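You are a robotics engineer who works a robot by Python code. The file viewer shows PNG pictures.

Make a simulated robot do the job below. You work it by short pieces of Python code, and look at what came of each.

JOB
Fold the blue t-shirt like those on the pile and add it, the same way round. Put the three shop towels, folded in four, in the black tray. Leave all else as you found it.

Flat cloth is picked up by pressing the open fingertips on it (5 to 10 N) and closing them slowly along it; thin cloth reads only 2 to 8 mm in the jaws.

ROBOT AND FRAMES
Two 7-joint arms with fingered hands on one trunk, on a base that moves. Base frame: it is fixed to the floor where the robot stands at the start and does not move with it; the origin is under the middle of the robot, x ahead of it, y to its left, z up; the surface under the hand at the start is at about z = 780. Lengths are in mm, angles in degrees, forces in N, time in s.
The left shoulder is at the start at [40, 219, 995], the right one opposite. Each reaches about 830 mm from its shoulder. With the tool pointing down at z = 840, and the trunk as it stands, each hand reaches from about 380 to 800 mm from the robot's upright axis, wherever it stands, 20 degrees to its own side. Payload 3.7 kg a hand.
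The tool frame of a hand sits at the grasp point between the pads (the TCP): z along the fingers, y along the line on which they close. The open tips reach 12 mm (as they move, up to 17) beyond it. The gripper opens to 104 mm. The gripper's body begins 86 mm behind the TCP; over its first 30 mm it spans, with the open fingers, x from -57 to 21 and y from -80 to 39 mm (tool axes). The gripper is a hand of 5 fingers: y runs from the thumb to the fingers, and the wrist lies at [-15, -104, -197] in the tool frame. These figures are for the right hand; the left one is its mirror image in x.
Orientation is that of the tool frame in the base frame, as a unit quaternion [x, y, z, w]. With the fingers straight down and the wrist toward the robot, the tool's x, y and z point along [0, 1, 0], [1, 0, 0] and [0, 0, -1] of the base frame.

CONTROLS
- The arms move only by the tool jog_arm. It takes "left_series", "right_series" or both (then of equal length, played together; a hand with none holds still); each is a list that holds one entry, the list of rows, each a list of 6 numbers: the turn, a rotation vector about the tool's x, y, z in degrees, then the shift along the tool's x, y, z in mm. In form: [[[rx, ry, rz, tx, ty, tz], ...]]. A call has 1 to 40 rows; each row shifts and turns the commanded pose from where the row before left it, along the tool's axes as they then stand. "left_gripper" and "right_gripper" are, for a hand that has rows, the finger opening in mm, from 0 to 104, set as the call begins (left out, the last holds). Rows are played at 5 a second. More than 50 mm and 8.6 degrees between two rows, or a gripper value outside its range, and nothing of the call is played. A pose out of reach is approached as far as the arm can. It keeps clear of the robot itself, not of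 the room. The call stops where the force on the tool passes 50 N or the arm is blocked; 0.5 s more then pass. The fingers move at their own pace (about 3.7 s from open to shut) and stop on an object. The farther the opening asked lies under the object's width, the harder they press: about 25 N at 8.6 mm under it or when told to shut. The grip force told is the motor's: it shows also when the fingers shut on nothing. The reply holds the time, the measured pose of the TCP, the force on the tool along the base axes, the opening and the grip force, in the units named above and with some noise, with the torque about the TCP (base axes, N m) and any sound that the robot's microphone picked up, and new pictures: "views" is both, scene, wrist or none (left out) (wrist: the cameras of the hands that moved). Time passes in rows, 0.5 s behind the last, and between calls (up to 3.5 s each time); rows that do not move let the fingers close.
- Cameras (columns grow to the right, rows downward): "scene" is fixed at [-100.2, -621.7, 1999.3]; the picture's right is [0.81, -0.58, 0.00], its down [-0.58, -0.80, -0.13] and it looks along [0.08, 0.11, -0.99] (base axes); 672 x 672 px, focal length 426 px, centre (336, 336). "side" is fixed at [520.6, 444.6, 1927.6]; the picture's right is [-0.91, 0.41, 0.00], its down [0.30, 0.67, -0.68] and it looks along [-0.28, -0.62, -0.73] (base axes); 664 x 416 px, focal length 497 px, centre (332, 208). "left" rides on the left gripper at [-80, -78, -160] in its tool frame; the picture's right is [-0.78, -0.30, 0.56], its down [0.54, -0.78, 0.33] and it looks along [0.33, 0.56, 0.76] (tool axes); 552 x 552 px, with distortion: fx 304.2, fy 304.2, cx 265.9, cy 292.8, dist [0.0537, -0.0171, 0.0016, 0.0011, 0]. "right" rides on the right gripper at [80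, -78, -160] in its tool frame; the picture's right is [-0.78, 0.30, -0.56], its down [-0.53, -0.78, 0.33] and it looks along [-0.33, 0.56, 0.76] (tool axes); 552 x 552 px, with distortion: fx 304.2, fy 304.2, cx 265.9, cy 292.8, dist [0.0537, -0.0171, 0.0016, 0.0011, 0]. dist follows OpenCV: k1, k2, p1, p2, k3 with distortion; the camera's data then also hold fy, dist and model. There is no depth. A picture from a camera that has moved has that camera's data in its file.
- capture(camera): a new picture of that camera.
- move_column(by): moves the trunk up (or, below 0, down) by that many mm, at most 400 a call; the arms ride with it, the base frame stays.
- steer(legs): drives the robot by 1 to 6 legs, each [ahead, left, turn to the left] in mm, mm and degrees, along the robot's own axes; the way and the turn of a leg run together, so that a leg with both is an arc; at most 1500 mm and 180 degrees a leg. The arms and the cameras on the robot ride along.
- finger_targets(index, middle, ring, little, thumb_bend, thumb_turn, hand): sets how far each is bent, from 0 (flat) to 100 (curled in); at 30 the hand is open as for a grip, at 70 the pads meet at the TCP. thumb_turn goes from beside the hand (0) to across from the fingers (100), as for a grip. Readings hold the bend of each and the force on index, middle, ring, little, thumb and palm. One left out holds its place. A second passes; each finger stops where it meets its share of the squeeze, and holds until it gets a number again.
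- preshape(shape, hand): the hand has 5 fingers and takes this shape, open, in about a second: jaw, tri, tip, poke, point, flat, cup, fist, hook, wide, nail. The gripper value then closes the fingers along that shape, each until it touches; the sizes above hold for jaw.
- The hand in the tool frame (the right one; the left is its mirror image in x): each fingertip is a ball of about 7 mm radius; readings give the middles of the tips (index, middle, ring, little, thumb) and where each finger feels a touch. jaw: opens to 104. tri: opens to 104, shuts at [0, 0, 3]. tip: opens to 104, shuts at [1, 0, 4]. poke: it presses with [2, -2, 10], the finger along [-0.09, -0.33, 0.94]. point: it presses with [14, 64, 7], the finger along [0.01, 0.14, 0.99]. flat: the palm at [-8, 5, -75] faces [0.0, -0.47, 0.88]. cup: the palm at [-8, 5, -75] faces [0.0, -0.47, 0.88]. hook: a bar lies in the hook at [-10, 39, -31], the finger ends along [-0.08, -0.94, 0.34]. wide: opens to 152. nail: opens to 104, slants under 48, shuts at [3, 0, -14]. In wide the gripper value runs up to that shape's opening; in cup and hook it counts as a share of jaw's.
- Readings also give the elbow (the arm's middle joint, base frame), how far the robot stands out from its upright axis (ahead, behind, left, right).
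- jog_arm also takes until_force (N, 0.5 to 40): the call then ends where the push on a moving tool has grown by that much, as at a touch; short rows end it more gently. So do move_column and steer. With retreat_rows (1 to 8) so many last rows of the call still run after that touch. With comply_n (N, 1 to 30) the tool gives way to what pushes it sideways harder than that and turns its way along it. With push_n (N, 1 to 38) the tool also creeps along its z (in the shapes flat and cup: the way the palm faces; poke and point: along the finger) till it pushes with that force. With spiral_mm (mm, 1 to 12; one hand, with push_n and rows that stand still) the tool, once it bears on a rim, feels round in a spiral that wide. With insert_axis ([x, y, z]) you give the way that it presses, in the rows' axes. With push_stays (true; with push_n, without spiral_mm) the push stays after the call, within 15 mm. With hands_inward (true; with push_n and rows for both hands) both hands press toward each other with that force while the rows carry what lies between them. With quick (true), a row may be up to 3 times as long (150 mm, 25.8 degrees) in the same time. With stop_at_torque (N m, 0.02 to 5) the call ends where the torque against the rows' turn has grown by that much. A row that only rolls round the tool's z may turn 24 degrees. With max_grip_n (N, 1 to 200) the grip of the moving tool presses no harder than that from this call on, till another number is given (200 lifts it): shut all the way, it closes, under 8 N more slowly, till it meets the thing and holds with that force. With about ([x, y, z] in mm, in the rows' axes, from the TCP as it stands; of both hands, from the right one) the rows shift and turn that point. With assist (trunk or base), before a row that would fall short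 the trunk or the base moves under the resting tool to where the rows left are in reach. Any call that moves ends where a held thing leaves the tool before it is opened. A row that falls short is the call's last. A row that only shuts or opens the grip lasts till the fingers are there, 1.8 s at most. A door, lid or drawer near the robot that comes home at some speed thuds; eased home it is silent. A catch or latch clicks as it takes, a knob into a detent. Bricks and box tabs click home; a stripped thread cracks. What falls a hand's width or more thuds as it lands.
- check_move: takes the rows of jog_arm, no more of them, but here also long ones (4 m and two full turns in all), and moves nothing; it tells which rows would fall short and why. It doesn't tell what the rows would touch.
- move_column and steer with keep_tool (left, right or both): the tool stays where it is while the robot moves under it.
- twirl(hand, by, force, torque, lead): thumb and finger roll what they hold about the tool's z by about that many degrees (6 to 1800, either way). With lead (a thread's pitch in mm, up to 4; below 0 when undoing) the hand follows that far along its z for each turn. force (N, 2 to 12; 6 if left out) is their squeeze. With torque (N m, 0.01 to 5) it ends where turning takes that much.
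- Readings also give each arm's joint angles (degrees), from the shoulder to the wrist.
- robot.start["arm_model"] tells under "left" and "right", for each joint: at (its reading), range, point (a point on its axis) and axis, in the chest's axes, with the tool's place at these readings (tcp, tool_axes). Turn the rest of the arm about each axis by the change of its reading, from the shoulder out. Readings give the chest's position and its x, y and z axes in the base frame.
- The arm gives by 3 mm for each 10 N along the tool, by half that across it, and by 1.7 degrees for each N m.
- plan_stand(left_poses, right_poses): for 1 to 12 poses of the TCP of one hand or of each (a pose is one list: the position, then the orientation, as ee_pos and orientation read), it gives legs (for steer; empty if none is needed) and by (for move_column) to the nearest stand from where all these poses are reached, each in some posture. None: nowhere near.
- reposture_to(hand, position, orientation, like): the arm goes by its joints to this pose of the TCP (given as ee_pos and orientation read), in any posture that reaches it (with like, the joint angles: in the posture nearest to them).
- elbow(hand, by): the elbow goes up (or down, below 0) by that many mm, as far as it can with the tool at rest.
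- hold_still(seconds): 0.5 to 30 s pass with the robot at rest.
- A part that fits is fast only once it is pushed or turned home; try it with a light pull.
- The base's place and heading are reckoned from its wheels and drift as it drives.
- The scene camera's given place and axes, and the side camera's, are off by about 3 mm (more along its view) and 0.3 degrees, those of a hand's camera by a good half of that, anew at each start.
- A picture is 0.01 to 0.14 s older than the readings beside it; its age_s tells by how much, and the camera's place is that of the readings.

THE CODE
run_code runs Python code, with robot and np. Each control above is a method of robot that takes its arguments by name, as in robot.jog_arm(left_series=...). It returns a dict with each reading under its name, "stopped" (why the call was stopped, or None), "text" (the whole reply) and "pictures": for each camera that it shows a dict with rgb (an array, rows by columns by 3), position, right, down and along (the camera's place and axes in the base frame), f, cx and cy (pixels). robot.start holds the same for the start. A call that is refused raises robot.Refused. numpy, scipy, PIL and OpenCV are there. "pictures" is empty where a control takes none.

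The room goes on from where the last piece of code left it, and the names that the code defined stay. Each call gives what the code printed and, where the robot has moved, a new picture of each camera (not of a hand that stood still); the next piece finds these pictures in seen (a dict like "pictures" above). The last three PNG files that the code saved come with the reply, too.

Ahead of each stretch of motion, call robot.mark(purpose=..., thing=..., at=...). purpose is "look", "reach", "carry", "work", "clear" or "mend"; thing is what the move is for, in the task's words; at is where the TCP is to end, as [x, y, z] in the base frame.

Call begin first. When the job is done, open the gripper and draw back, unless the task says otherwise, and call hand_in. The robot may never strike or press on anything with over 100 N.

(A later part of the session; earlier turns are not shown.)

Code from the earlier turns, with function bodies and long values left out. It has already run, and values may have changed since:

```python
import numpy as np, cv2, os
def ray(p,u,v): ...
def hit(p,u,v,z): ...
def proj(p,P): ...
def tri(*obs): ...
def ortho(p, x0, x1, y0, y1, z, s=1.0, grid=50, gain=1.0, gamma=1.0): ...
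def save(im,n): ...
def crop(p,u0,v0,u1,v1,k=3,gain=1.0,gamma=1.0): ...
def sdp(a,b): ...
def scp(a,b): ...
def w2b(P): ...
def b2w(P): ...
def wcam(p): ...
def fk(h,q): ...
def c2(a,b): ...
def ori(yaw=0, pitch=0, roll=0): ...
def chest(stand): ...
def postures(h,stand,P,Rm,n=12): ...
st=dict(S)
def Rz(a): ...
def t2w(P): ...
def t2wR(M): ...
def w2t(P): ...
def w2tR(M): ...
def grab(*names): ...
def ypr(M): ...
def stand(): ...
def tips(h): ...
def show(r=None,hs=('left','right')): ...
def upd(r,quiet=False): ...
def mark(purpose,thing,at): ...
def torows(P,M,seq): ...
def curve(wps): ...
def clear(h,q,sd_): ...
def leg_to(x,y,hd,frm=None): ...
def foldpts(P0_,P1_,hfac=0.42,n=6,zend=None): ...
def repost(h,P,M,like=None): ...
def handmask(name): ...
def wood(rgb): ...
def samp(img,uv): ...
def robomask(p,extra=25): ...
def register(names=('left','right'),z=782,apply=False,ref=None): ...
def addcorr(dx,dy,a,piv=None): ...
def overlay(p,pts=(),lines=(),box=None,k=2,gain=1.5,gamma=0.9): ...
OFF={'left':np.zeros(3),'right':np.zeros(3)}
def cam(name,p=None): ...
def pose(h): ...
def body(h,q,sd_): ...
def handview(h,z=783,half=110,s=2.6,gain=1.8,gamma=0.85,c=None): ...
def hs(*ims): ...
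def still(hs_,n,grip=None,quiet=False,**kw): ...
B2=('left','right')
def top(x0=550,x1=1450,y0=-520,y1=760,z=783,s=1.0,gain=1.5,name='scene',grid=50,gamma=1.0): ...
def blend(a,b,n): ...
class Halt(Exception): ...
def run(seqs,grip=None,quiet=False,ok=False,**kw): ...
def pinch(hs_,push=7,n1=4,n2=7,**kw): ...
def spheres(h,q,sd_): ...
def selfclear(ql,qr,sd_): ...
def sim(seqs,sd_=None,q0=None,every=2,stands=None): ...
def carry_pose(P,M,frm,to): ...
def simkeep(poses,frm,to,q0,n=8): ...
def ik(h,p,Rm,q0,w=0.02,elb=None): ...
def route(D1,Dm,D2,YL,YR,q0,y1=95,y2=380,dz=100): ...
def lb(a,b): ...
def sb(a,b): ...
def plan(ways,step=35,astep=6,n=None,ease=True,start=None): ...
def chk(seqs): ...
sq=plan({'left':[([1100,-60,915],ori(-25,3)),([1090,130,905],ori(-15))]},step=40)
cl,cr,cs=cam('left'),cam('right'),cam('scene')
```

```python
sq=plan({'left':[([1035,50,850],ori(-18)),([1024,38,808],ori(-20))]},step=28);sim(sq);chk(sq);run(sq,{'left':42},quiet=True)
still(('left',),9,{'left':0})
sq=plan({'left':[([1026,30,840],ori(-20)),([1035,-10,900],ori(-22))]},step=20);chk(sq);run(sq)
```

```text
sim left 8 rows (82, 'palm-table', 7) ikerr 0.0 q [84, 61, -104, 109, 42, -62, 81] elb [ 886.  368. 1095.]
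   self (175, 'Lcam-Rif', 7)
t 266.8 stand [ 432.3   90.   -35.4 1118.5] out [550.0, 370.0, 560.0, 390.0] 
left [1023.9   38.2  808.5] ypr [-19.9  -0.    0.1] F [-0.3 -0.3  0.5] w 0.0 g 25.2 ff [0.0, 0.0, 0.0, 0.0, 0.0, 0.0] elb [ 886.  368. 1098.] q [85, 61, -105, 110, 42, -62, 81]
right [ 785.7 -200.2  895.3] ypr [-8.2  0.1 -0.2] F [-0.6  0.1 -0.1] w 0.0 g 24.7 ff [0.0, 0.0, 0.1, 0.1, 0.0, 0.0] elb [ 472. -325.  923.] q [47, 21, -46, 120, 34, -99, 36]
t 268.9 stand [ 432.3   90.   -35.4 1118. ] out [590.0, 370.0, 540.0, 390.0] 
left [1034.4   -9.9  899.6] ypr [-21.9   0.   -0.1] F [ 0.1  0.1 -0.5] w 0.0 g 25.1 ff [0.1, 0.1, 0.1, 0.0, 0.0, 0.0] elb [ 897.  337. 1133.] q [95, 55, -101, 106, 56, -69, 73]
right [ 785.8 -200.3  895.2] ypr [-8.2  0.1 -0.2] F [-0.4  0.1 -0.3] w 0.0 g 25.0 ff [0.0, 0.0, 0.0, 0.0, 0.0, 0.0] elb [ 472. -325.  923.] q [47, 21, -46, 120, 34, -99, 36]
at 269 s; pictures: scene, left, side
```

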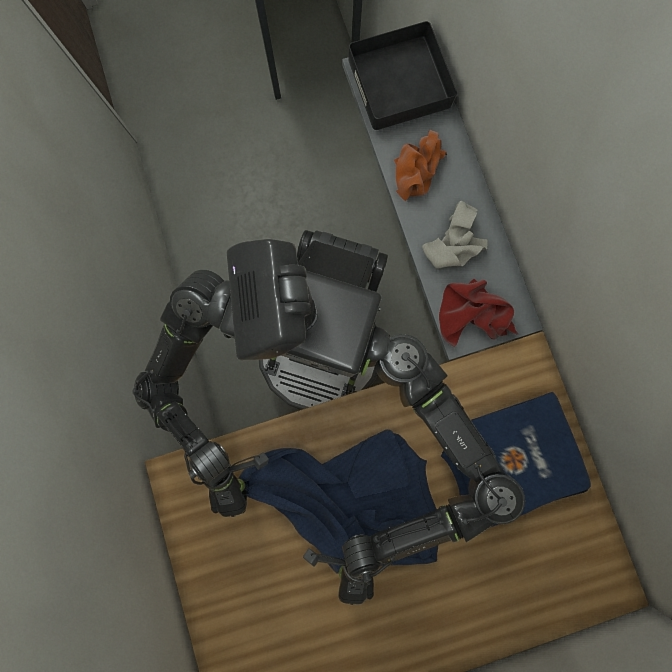

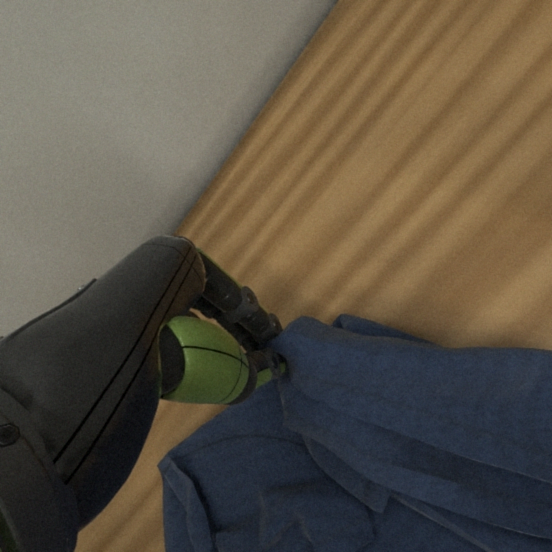

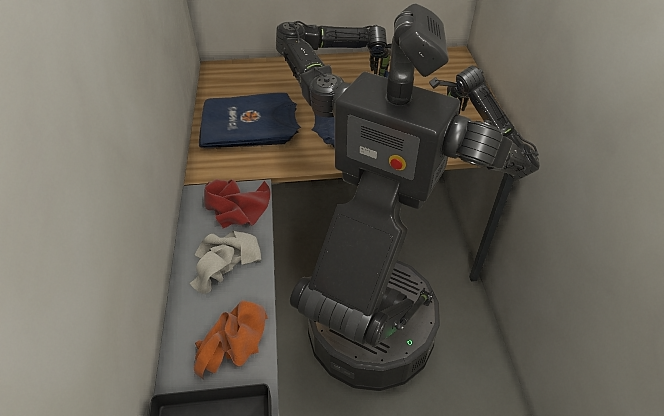

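```python
W={'left':[([1060,-100,975],ori(-28,5)),([1065,-220,925],ori(-33,10))],'right':[([780,-205,895],ori(-8)),([745,-235,875],ori(-10))]}
sq=plan(W,step=28);q=sim(sq);chk(sq);run(sq,quiet=True)
C5=stand()+[34,-62,0,0];print(clear('right',st['right_joint angles'],C5))
assert clear('right',st['right_joint angles'],C5)[0]>-10
r=upd(robot.steer(legs=[leg_to(*C5[:3])]))
W={'left':[([1098,-335,850],ori(-35,12)),([1098,-362,815],ori(-35,12))],'right':[([770,-350,835],ori(-12)),([765,-372,812],ori(-14))]}
sq=plan(W,step=22);q=sim(sq);chk(sq)
```

```text
sim left 12 rows (185, 'palm-table', 0) ikerr 0.0 q [93, 22, -98, 70, 53, -57, 64] elb [ 897.  158. 1129.]
sim right 12 rows (18, 'elb-Rwall', 11) ikerr 0.0 q [49, 36, -53, 125, 41, -89, 42] elb [ 408. -373.  955.]
   self (152, 'Lcam-Rpalm', 11)
(-18, 'elb-Rwall')
Traceback (most recent call last):
  File "code77", line 5, in <module>
    assert clear('right',st['right_joint angles'],C5)[0]>-10
           ^^^^^^^^^^^^^^^^^^^^^^^^^^^^^^^^^^^^^^^^^^^^^^^^^
AssertionError
at 273 s; pictures: scene, right, left, side
```

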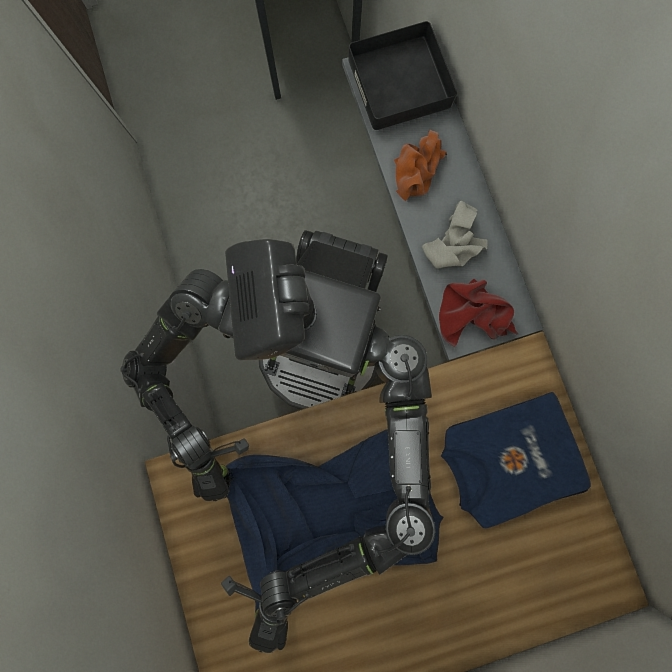

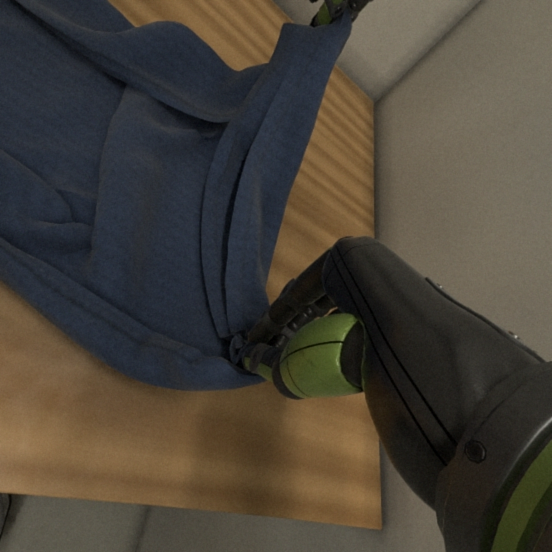

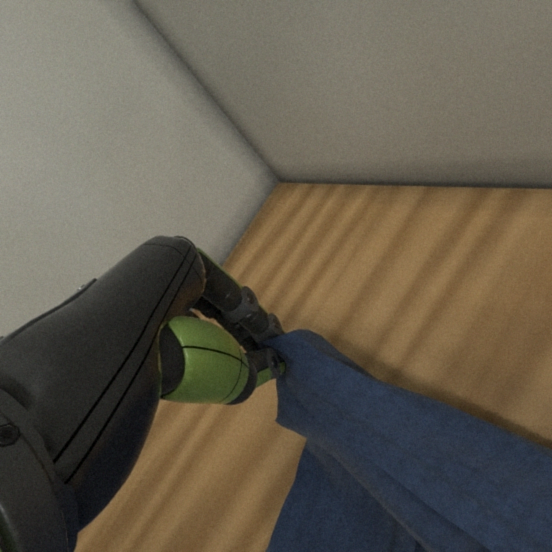

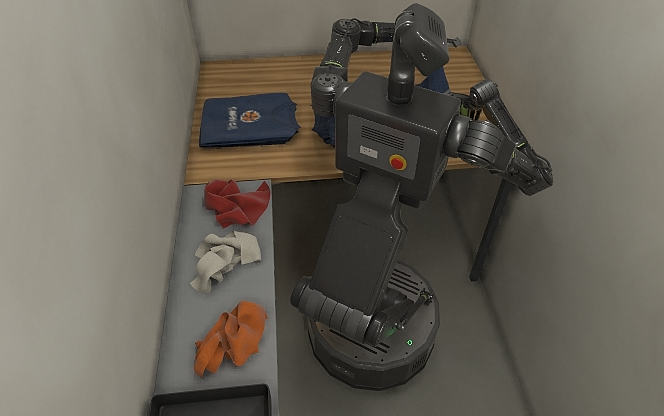

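```python
W={'left':[([1066,-292,835],ori(-35,12))],'right':[([745,-300,825],ori(-14,5))]}
sq=plan(W,step=26);q=sim(sq);chk(sq);run(sq,quiet=True)
upd(robot.elbow(hand='right',by=-50))
C5=stand()+[25,-62,0,0];print(clear('right',st['right_joint angles'],C5))
assert clear('right',st['right_joint angles'],C5)[0]>0
r=upd(robot.steer(legs=[leg_to(*C5[:3])]))
save(top(640,1200,-450,400,z=790,s=1.4,gain=2.0),'a')
```

```text
sim left 7 rows (105, 'palm-table', 6) ikerr 0.0 q [81, 6, -98, 43, 48, -44, 61] elb [ 855.   76. 1068.]
sim right 7 rows (38, 'elb-Rwall', 4) ikerr 0.0 q [31, 38, -40, 120, 32, -76, 31] elb [ 350. -348.  910.]
   self (144, 'Lcam-Rpalm', 6)
t 276.2 stand [ 432.3   90.   -35.4 1119.1] out [770.0, 370.0, 310.0, 430.0] 
left [1065.9 -291.7  835.6] ypr [-35.1  12.   -0.1] F [0.5 0.1 0.1] w 0.0 g 24.8 ff [0.0, 0.0, 0.1, 0.1, 0.0, 0.1] elb [ 859.   79. 1075.] q [83, 7, -100, 46, 49, -44, 63]
right [ 744.3 -300.8  825. ] ypr [-14.1   5.   -0.3] F [-0.3  0.3 -0.4] w 0.0 g 25.4 ff [0.1, 0.1, 0.0, 0.0, 0.0, 0.1] elb [ 365. -293.  860.] q [22, 26, -25, 121, 26, -85, 17]
(29, 'elb-Rwall')
t 278.0 stand [ 459.6   30.8  -35.1 1119.1] out [770.0, 370.0, 310.0, 430.0] 
left [1091.2 -352.   835.4] ypr [-35.1  12.   -0.1] F [ 0.3  0.1 -0.3] w 0.0 g 25.1 ff [0.1, 0.0, 0.0, 0.0, 0.1, 0.1] elb [ 885.   20. 1075.] q [83, 7, -100, 46, 49, -44, 63]
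right [ 770.3 -360.5  825.1] ypr [-14.1   5.   -0.1] F [-0.4  0.1  0.3] w 0.0 g 24.9 ff [0.1, 0.1, 0.1, 0.0, 0.0, 0.0] elb [ 390. -354.  860.] q [22, 26, -25, 121, 26, -85, 18]
at 278 s; pictures: scene, right, left, side, a.png
```

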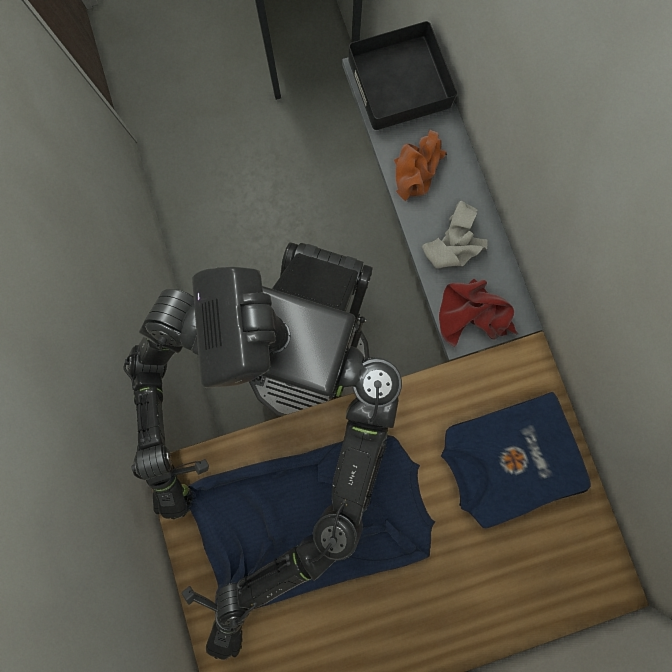

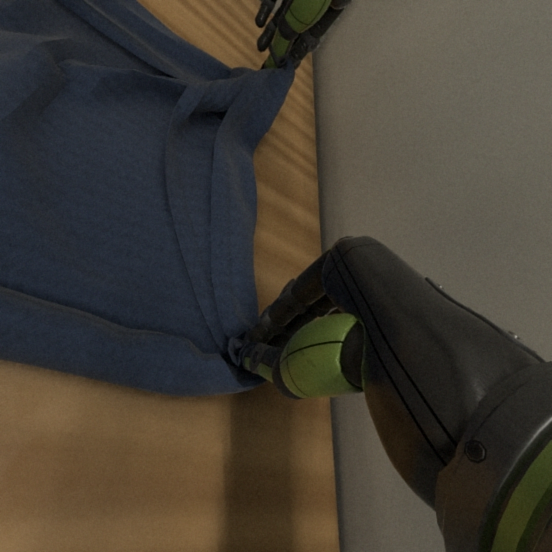

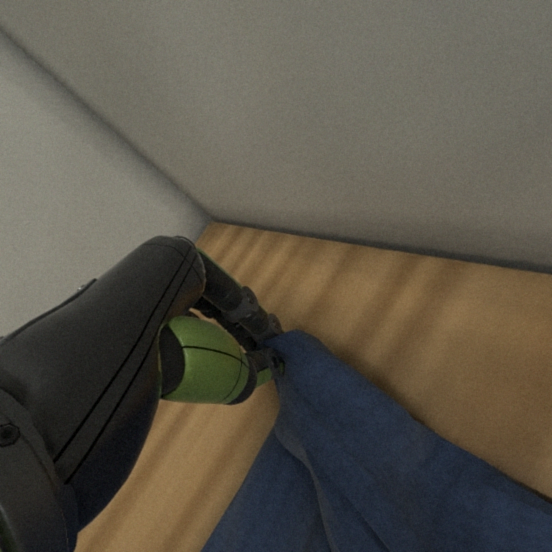

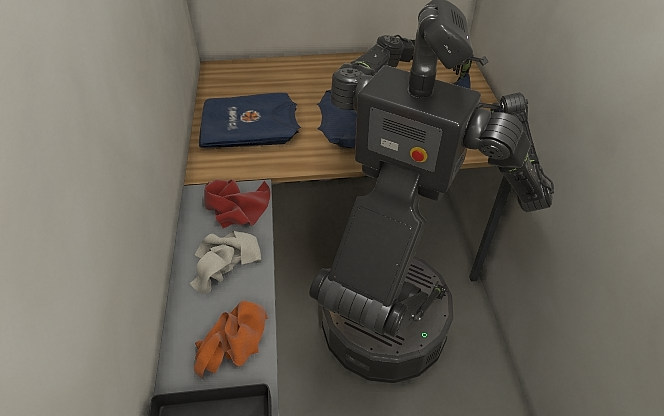

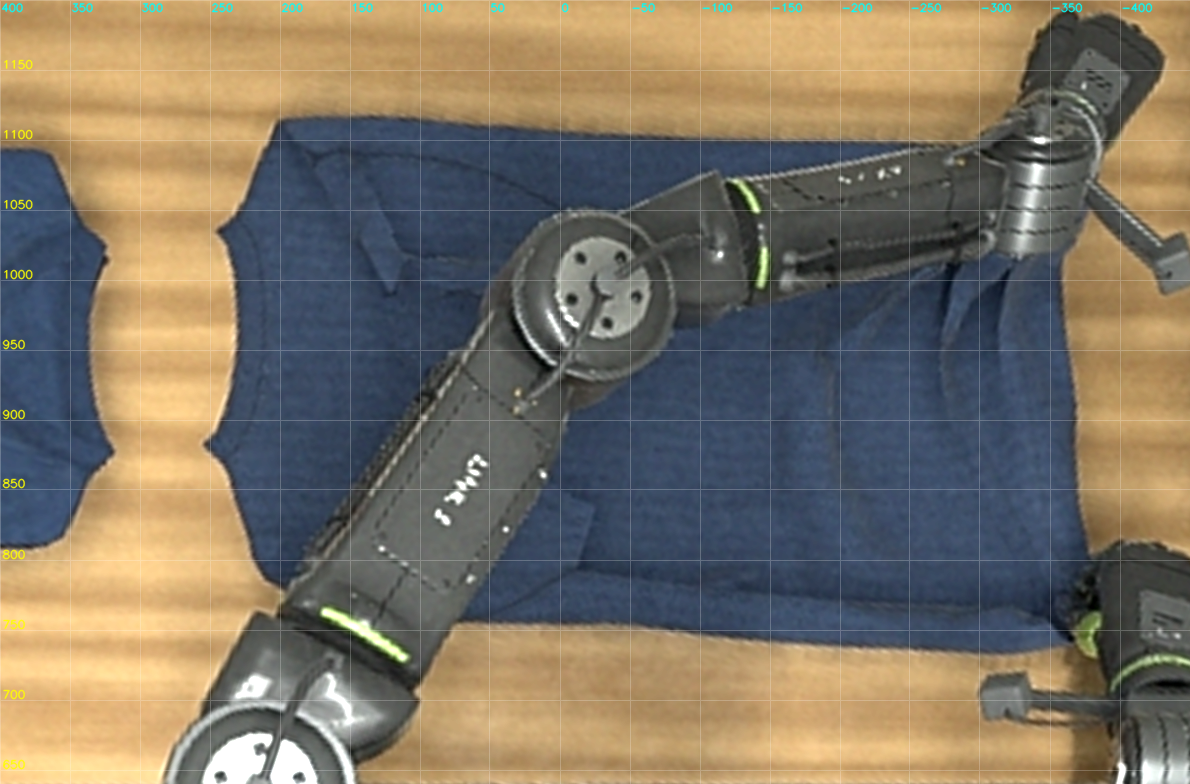

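```python
sq=plan({'left':[([1100,-362,812],ori(-35,10))],'right':[([762,-368,806],ori(-14,3))]},n=2,ease=False);chk(sq);run(sq,quiet=True)
still(B2,6,{'left':32,'right':32},quiet=True)
sq=plan({'left':[([1100,-368,850],ori(-35,6)),([1085,-330,905],ori(-30,2))],'right':[([765,-372,835],ori(-14,3)),([850,-365,880],ori(-22,0))]},step=30);q=sim(sq);chk(sq);run(sq)
r=upd(robot.steer(legs=[leg_to(470,55,-12)]))
save(top(640,1300,-470,400,z=788,s=1.4,gain=2.0),'a')
```

```text
sim left 7 rows (67, 'cam-Rwall', 2) ikerr 0.8 q [88, 5, -91, 43, 60, -60, 51] elb [ 885.   15. 1109.]
sim right 7 rows (4, 'elb-Rwall', 6) ikerr 0.0 q [45, 20, -37, 104, 28, -94, 30] elb [ 497. -380.  920.]
   self (91, 'Lcam-Rpalm', 6)
t 282.9 stand [ 459.5   30.9  -35.1 1121.3] out [780.0, 370.0, 310.0, 360.0] 
left [1085.3 -330.   905.5] ypr [-29.9   2.    0.1] F [ 0.3 -0.3  0.2] w 32.6 g 0.1 ff [0.1, 0.0, 0.1, 0.0, 0.1, 0.0] elb [ 888.   19. 1118.] q [90, 7, -94, 45, 63, -60, 52]
right [ 850.1 -364.7  880.2] ypr [-21.6  -0.1  -0. ] F [-0.3  0.1 -0.4] w 32.9 g 0.0 ff [0.0, 0.0, 0.0, 0.0, 0.1, 0.0] elb [ 505. -356.  903.] q [42, 15, -31, 105, 22, -97, 24]
t 284.7 stand [ 471.5   56.3  -11.9 1121.3] out [780.0, 370.0, 310.0, 360.0] 
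left [1185.3  -34.3  905.1] ypr [-7.   1.8  0. ] F [-0.  -0.2  0. ] w 32.6 g 0.1 ff [0.0, 0.1, 0.0, 0.1, 0.1, 0.0] elb [ 868.  211. 1118.] q [90, 7, -94, 45, 63, -60, 52]
right [ 980.9 -160.   880. ] ypr [ 1.1 -0.1 -0.1] F [-0.3  0.  -0.4] w 32.9 g 0.1 ff [0.0, 0.0, 0.0, 0.0, 0.1, 0.1] elb [ 664. -283.  902.] q [42, 14, -31, 105, 22, -97, 24]
at 285 s; pictures: scene, right, left, side, a.png
```

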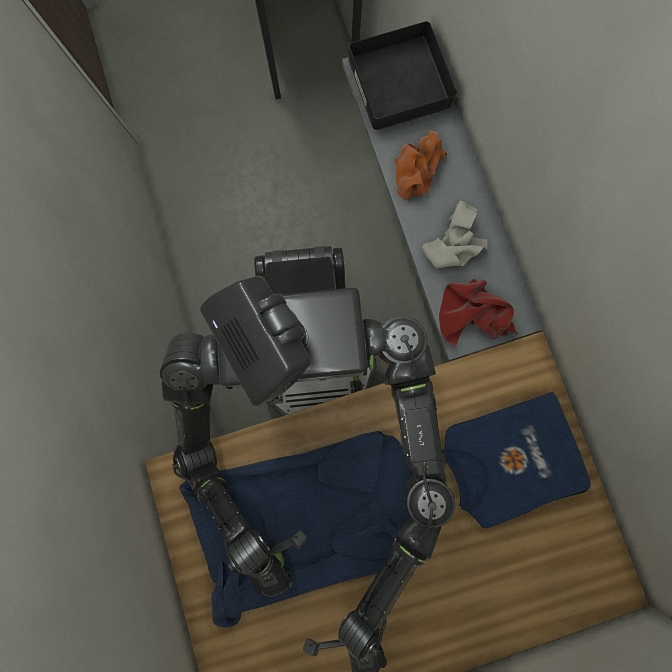

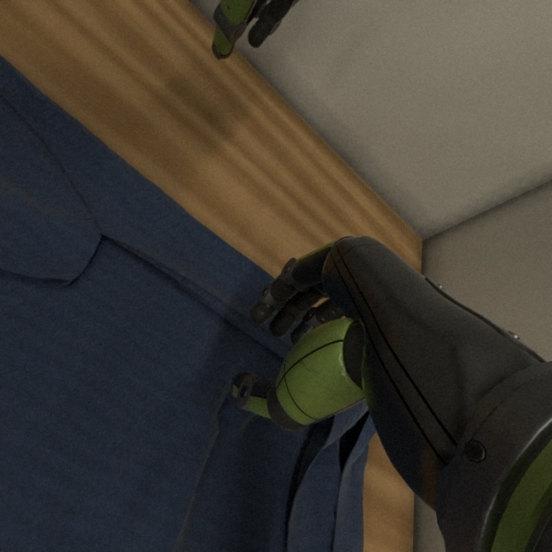

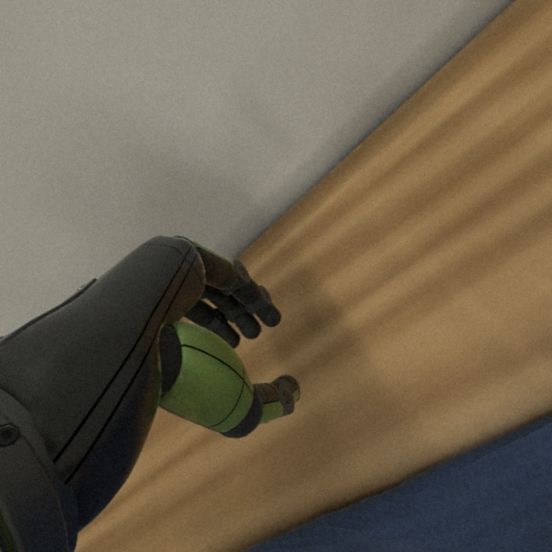

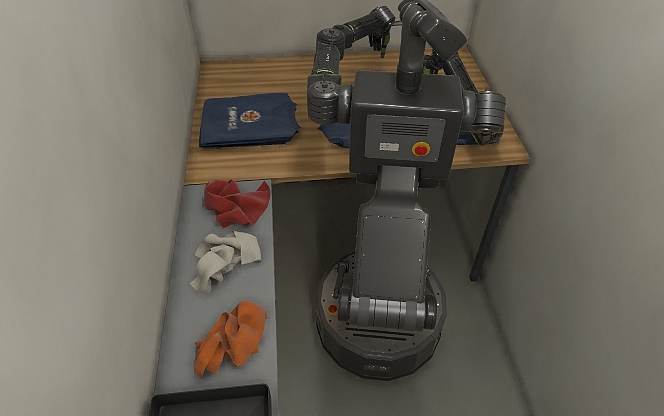

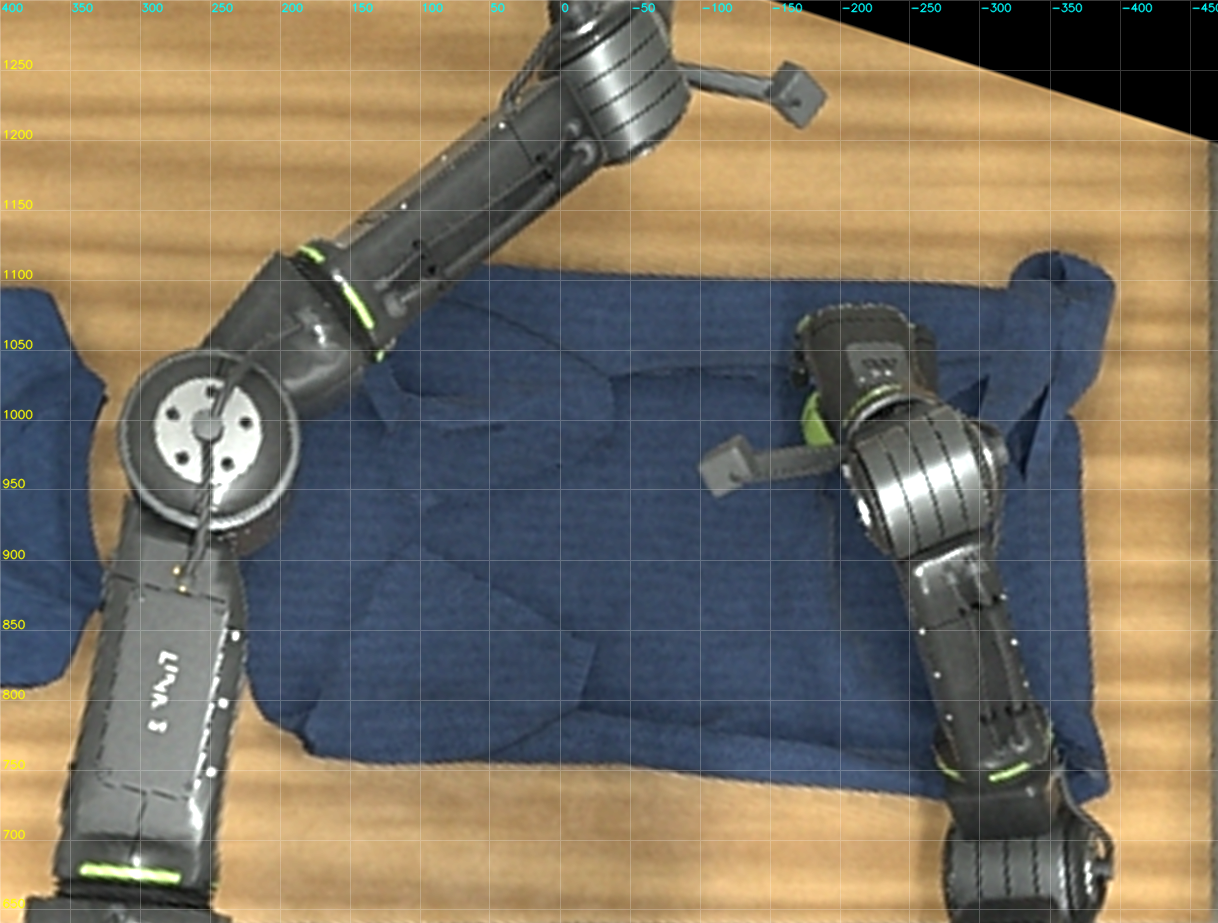

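```python
mark('mend','blue t-shirt',[980,110,870])
sq=plan({'left':[([990,120,880],ori(-10))],'right':[([1100,-345,875],ori(-8))]},step=36);q=sim(sq);chk(sq);run(sq)
grab('left','right','scene');register()
save(hs(handview('left',792,120,c=[990,70],gain=2.6,s=2.4),handview('right',795,120,c=[1030,-320],gain=2.9,s=2.4)),'c')
save(top(640,1300,-470,400,z=788,s=1.4,gain=2.0),'a')
save(crop(cam('right'),0,230,380,552,3,3,0.9),'b')
```

```text
sim left 9 rows (154, 'palm-table', 8) ikerr 0.0 q [90, 49, -99, 118, 49, -73, 79] elb [ 821.  440. 1117.]
sim right 9 rows (60, 'elb-table', 0) ikerr 0.0 q [60, 21, -27, 59, 31, -73, 7] elb [ 706. -321.  986.]
   self (71, 'Lcam-Rcam', 2)
t 287.5 stand [ 471.6   56.3  -11.9 1121.5] out [750.0, 370.0, 520.0, 380.0] 
left [990.2 120.2 879.4] ypr [-10.1   0.2  -0.1] F [-0.3 -0.3  0.2] w 32.6 g 0.0 ff [0.0, 0.0, 0.0, 0.0, 0.1, 0.0] elb [ 816.  440. 1122.] q [91, 50, -100, 118, 49, -72, 79]
right [1100.1 -344.7  875.3] ypr [-8.   0.2 -0.2] F [-0.4 -0.1 -0.3] w 32.9 g 0.0 ff [0.0, 0.0, 0.0, 0.0, 0.0, 0.0] elb [ 706. -316.  979.] q [58, 18, -23, 60, 27, -75, 6]
left dx,dy,deg [-4.59  6.27  0.06] cost 0.012 -> 0.0012 shift at hand [-4.6  6.8  0. ]
right dx,dy,deg [-8.17  8.11 -0.06] cost 0.0198 -> 0.0006 shift at hand [-8.6  7.5  0. ]
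both dx,dy,deg [-4.27 10.5  -0.61] cost 0.0318 -> 0.0033 shift at hand [-6.1  4.4 -0. ]
at 288 s; pictures: scene, right, left, side, c.png, a.png, b.png
```

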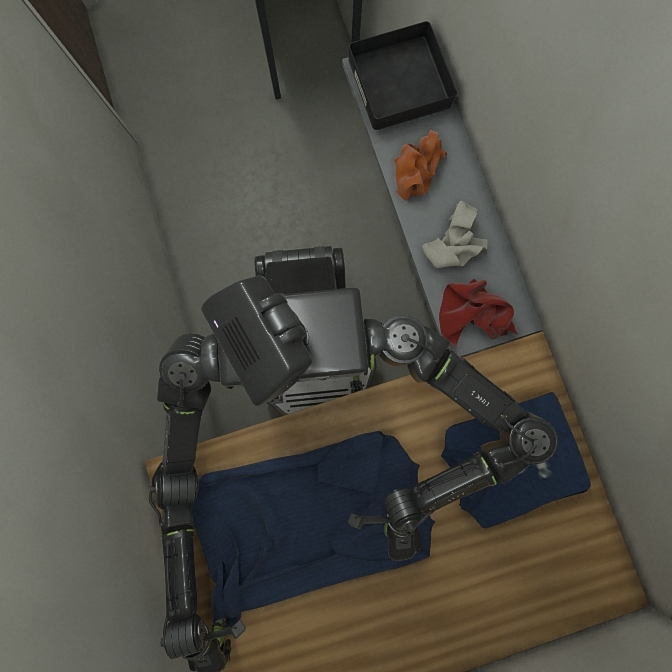

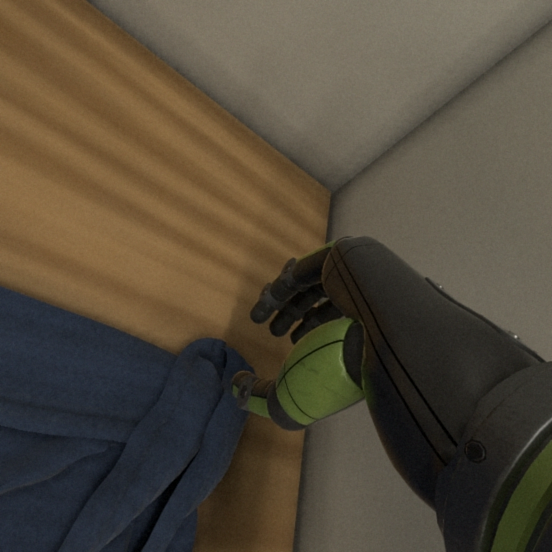

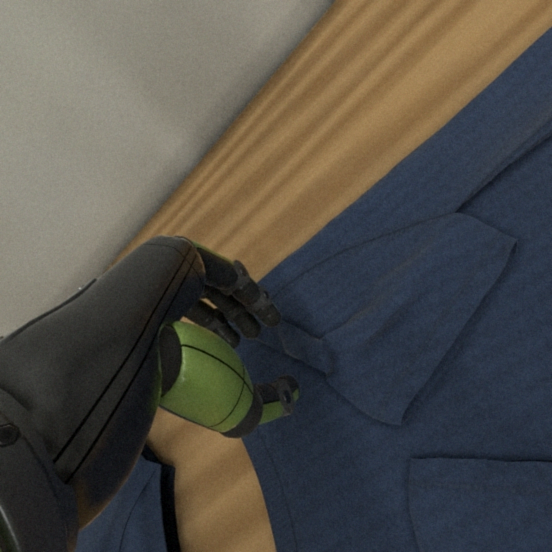

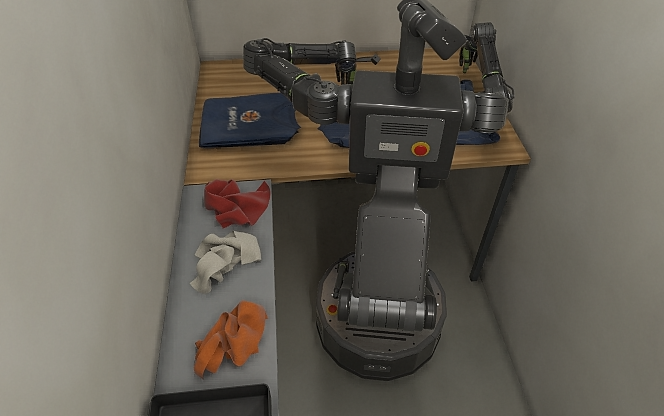

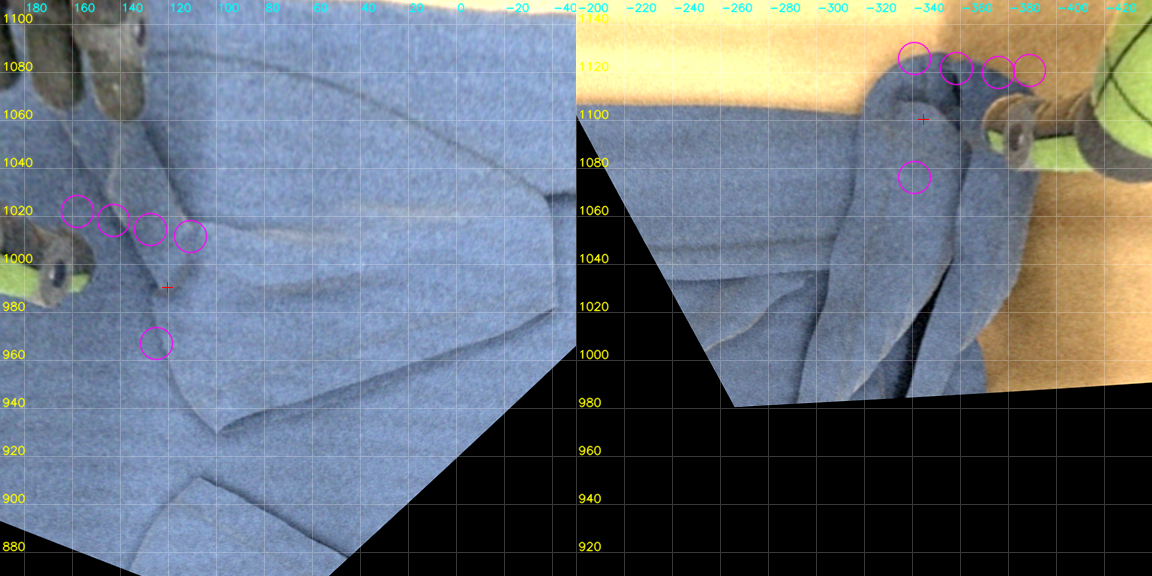

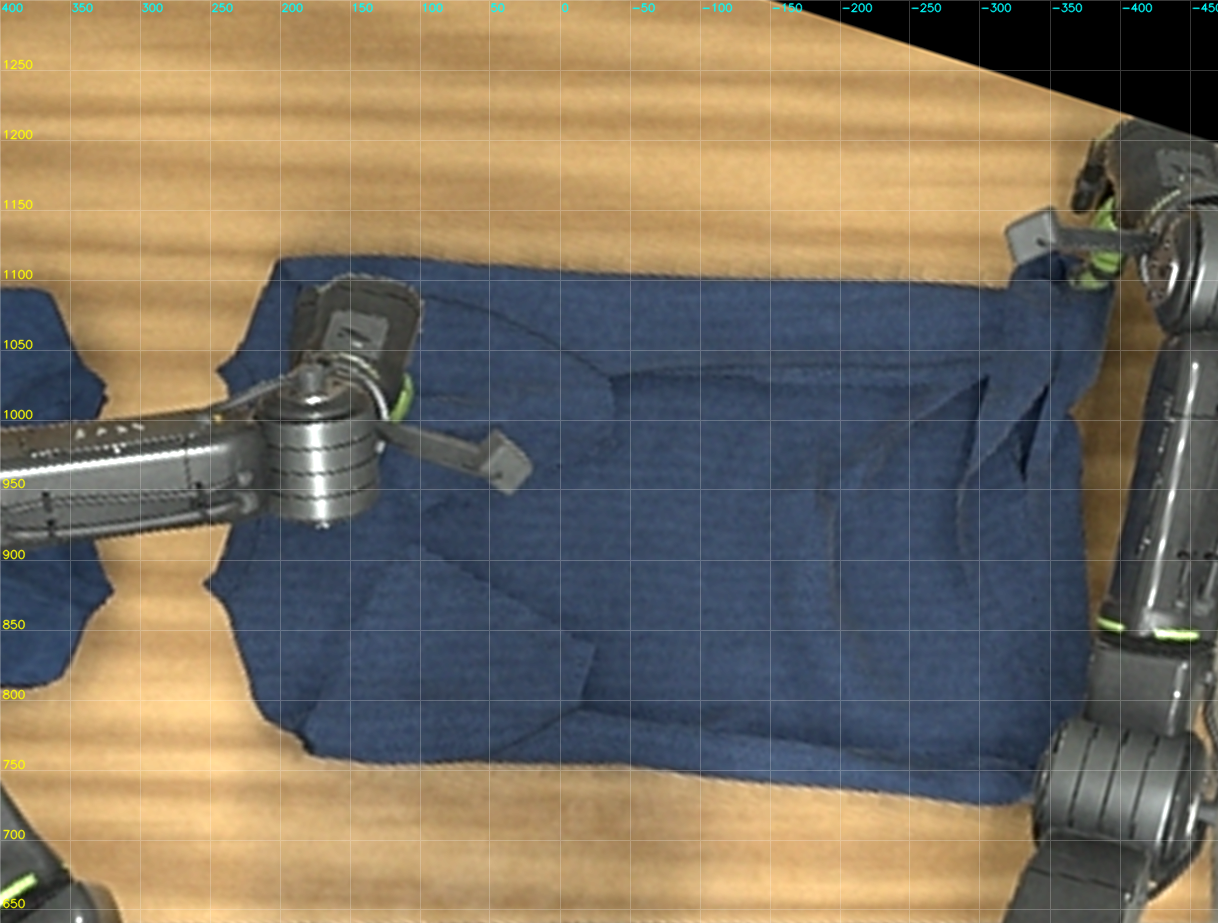

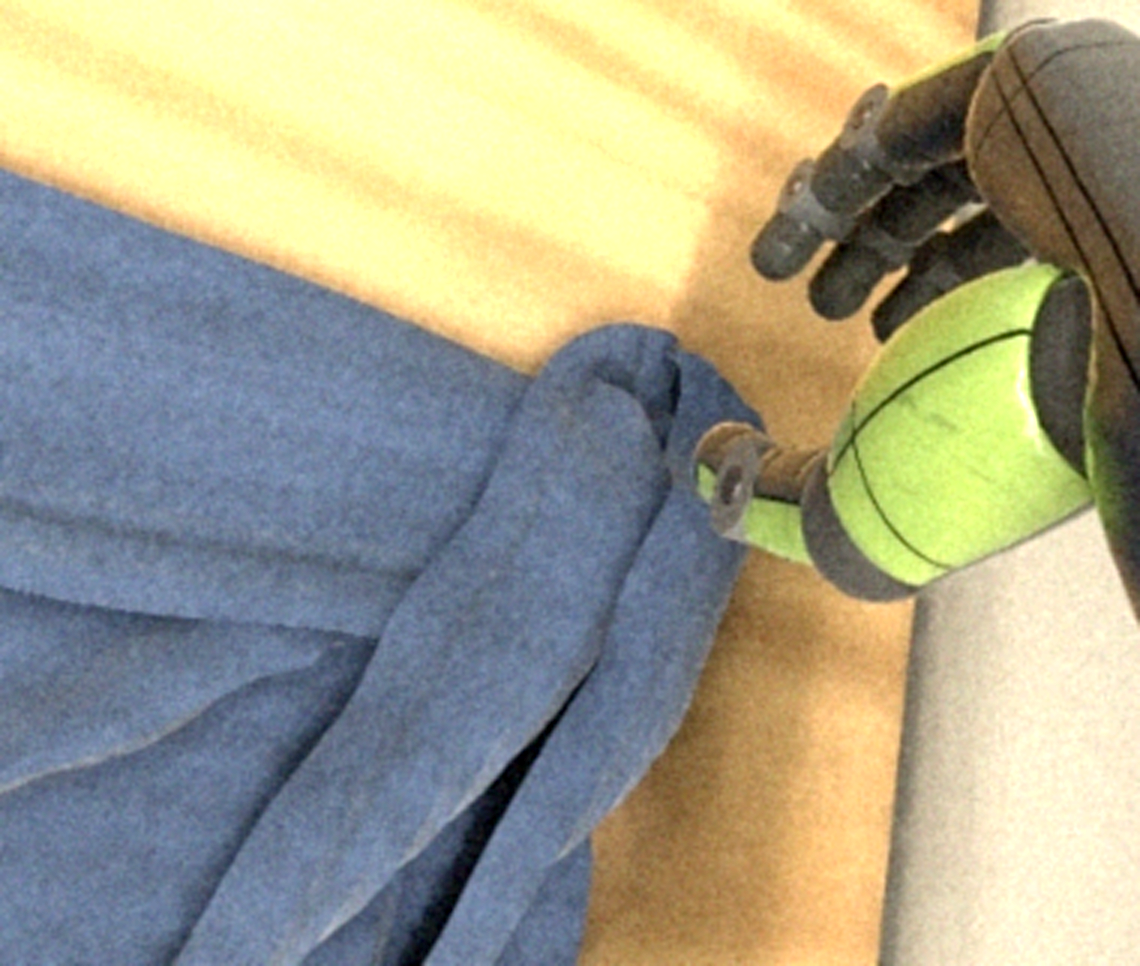

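```python
OFF['left']+=[-4.6,6.8,0];OFF['right']+=[-8.6,7.5,0]
def held(*hs_): return all(st[h+'_grip_force']>12 for h in hs_)
sq=plan({'left':[([1000,124,835],ori(-14)),([1001,124,801],ori(-15))],'right':[([1095,-340,845],ori(-8)),([1096,-340,812],ori(-8))]},step=20);q=sim(sq);chk(sq);run(sq,{'left':40,'right':44},quiet=True)
still(B2,9,{'left':0,'right':0})
assert held('left','right')
sq=plan({'left':[([1015,122,850],ori(-12)),([1090,115,925],ori(-8))],'right':[([1098,-340,850],ori(-8)),([1120,-338,920],ori(-8))]},step=22);q=sim(sq);chk(sq);run(sq)
save(top(640,1300,-470,400,z=788,s=1.4,gain=2.0),'a')
```

```text
sim left 6 rows (75, 'palm-table', 5) ikerr 0.0 q [82, 47, -104, 110, 40, -60, 77] elb [ 824.  431. 1084.]
sim right 6 rows (67, 'lf-Rwall', 2) ikerr 0.0 q [55, 17, -23, 52, 27, -65, 3] elb [ 703. -303.  964.]
   self (188, 'Relb-chest', 5)
t 294.7 stand [ 471.6   56.3  -11.9 1121.3] out [740.0, 370.0, 510.0, 370.0] 
left [1000.4  124.3  801. ] ypr [-14.5  -0.3   0. ] F [ 0.2 -0.4  0.9] w 0.0 g 25.5 ff [0.1, 0.0, 0.0, 0.0, 0.1, 0.0] elb [ 820.  431. 1087.] q [82, 48, -104, 110, 40, -60, 77]
right [1095.6 -340.7  812.3] ypr [-8.   0.   0.4] F [-0.3  0.1 -0.1] w 0.0 g 25.4 ff [0.1, 0.0, 0.1, 0.0, 0.1, 0.0] elb [ 701. -308.  961.] q [55, 17, -23, 54, 27, -66, 4]
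sim left 10 rows (84, 'palm-table', 0) ikerr 0.0 q [95, 40, -96, 92, 61, -67, 64] elb [ 845.  396. 1139.]
sim right 10 rows (66, 'lf-Rwall', 0) ikerr 0.0 q [69, 15, -23, 47, 28, -74, 2] elb [ 738. -299. 1028.]
   self (189, 'Relb-chest', 0)
t 297.1 stand [ 471.6   56.3  -11.9 1120.9] out [760.0, 370.0, 480.0, 360.0] 
left [1089.6  114.2  925.4] ypr [-8.6 -0.2 -0.3] F [-0.3 -0.4 -0.5] w 0.0 g 25.4 ff [0.1, 0.0, 0.1, 0.0, 0.1, 0.0] elb [ 840.  397. 1140.] q [95, 41, -96, 93, 61, -67, 63]
right [1121.1 -337.7  919.9] ypr [-8.  -0.1 -0.4] F [-0.3  0.1  0.1] w 0.0 g 2.9 ff [0.1, 0.0, 0.0, 0.0, 0.0, 0.0] elb [ 736. -302. 1027.] q [69, 14, -23, 48, 27, -75, 3]
at 297 s; pictures: scene, right, left, side, a.png
```

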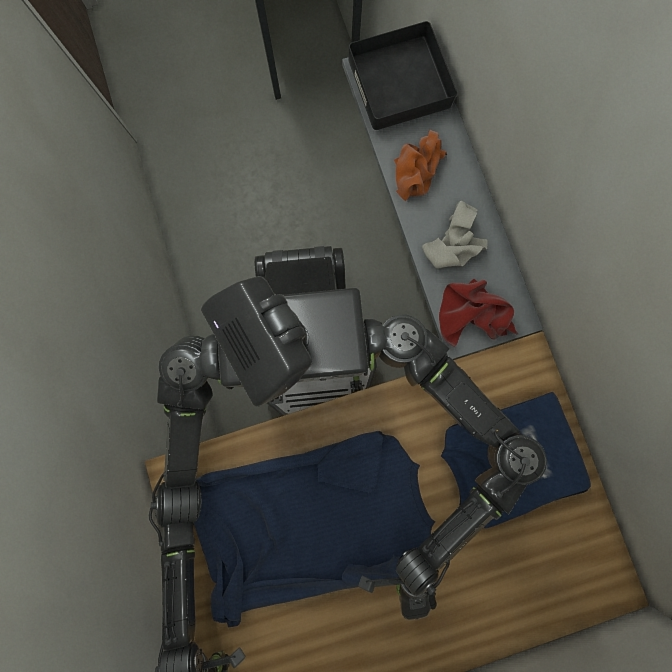

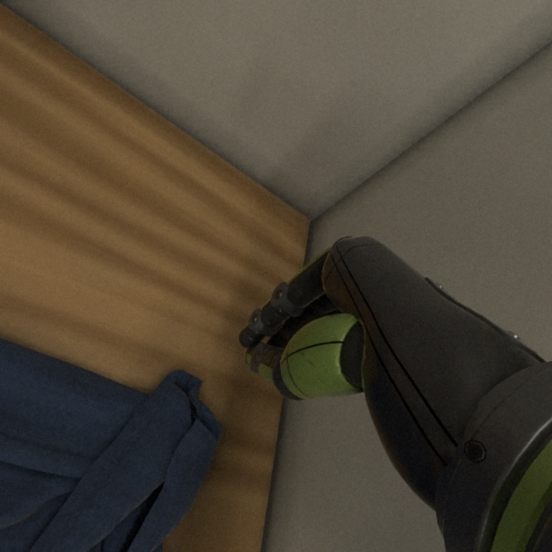

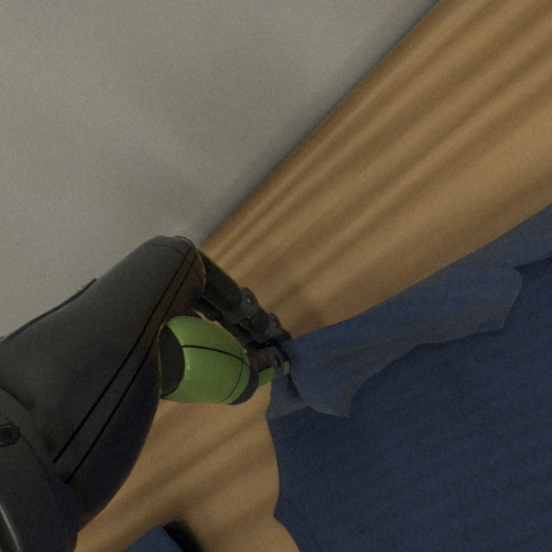

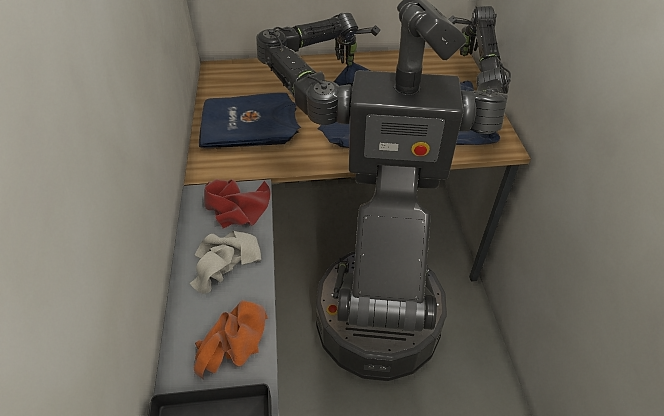

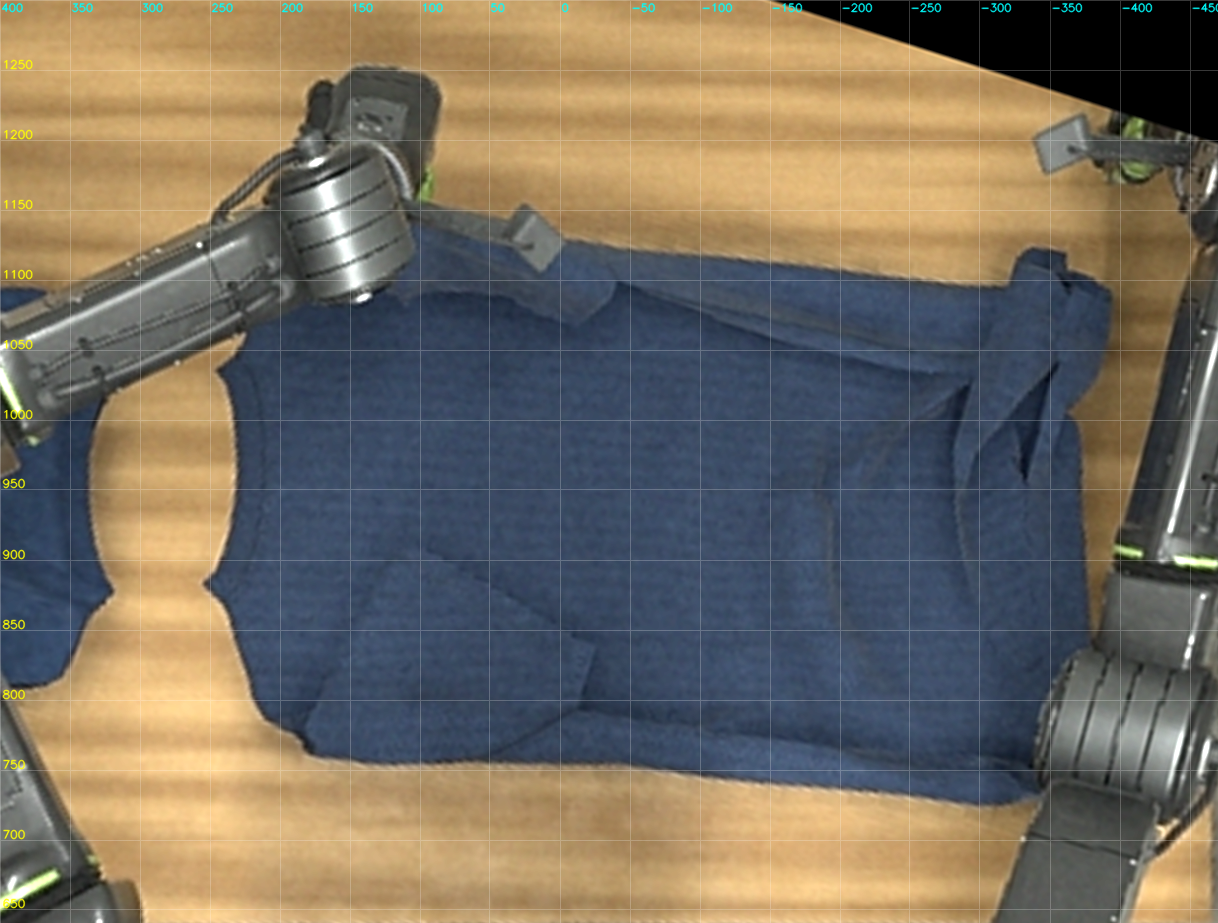

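```python
import inspect
show()
```

```text
('left', 'right') 'tuple' object has no attribute '__name__'
t 297.1 stand [ 471.6   56.3  -11.9 1120.9] out [760.0, 370.0, 480.0, 360.0] 
left [1089.6  114.2  925.4] ypr [-8.6 -0.2 -0.3] F [-0.3 -0.4 -0.5] w 0.0 g 25.4 ff [0.1, 0.0, 0.1, 0.0, 0.1, 0.0] elb [ 840.  397. 1140.] q [95, 41, -96, 93, 61, -67, 63]
right [1121.1 -337.7  919.9] ypr [-8.  -0.1 -0.4] F [-0.3  0.1  0.1] w 0.0 g 2.9 ff [0.1, 0.0, 0.0, 0.0, 0.0, 0.0] elb [ 736. -302. 1027.] q [69, 14, -23, 48, 27, -75, 3]
at 297 s; pictures: none, as the robot has not moved
```

```python
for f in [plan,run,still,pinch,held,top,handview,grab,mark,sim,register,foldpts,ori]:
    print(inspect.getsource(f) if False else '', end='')
grab('scene','side','left','right')
im=top(600,1450,-520,760,z=785,s=0.9)
save(im,'a')
save(handview('right',z=790,half=160,s=2.2),'b')
from PIL import Image
save(Image.fromarray(cam('side')['rgb']).resize((1328,832)),'c')
```

```text
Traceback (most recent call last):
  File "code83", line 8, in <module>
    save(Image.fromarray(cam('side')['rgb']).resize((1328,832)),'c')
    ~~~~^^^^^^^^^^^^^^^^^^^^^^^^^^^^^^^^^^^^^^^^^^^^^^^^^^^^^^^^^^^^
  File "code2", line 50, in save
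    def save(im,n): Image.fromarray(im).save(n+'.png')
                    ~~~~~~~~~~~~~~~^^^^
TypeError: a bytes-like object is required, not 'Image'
at 298 s; pictures: a.png, b.png
```

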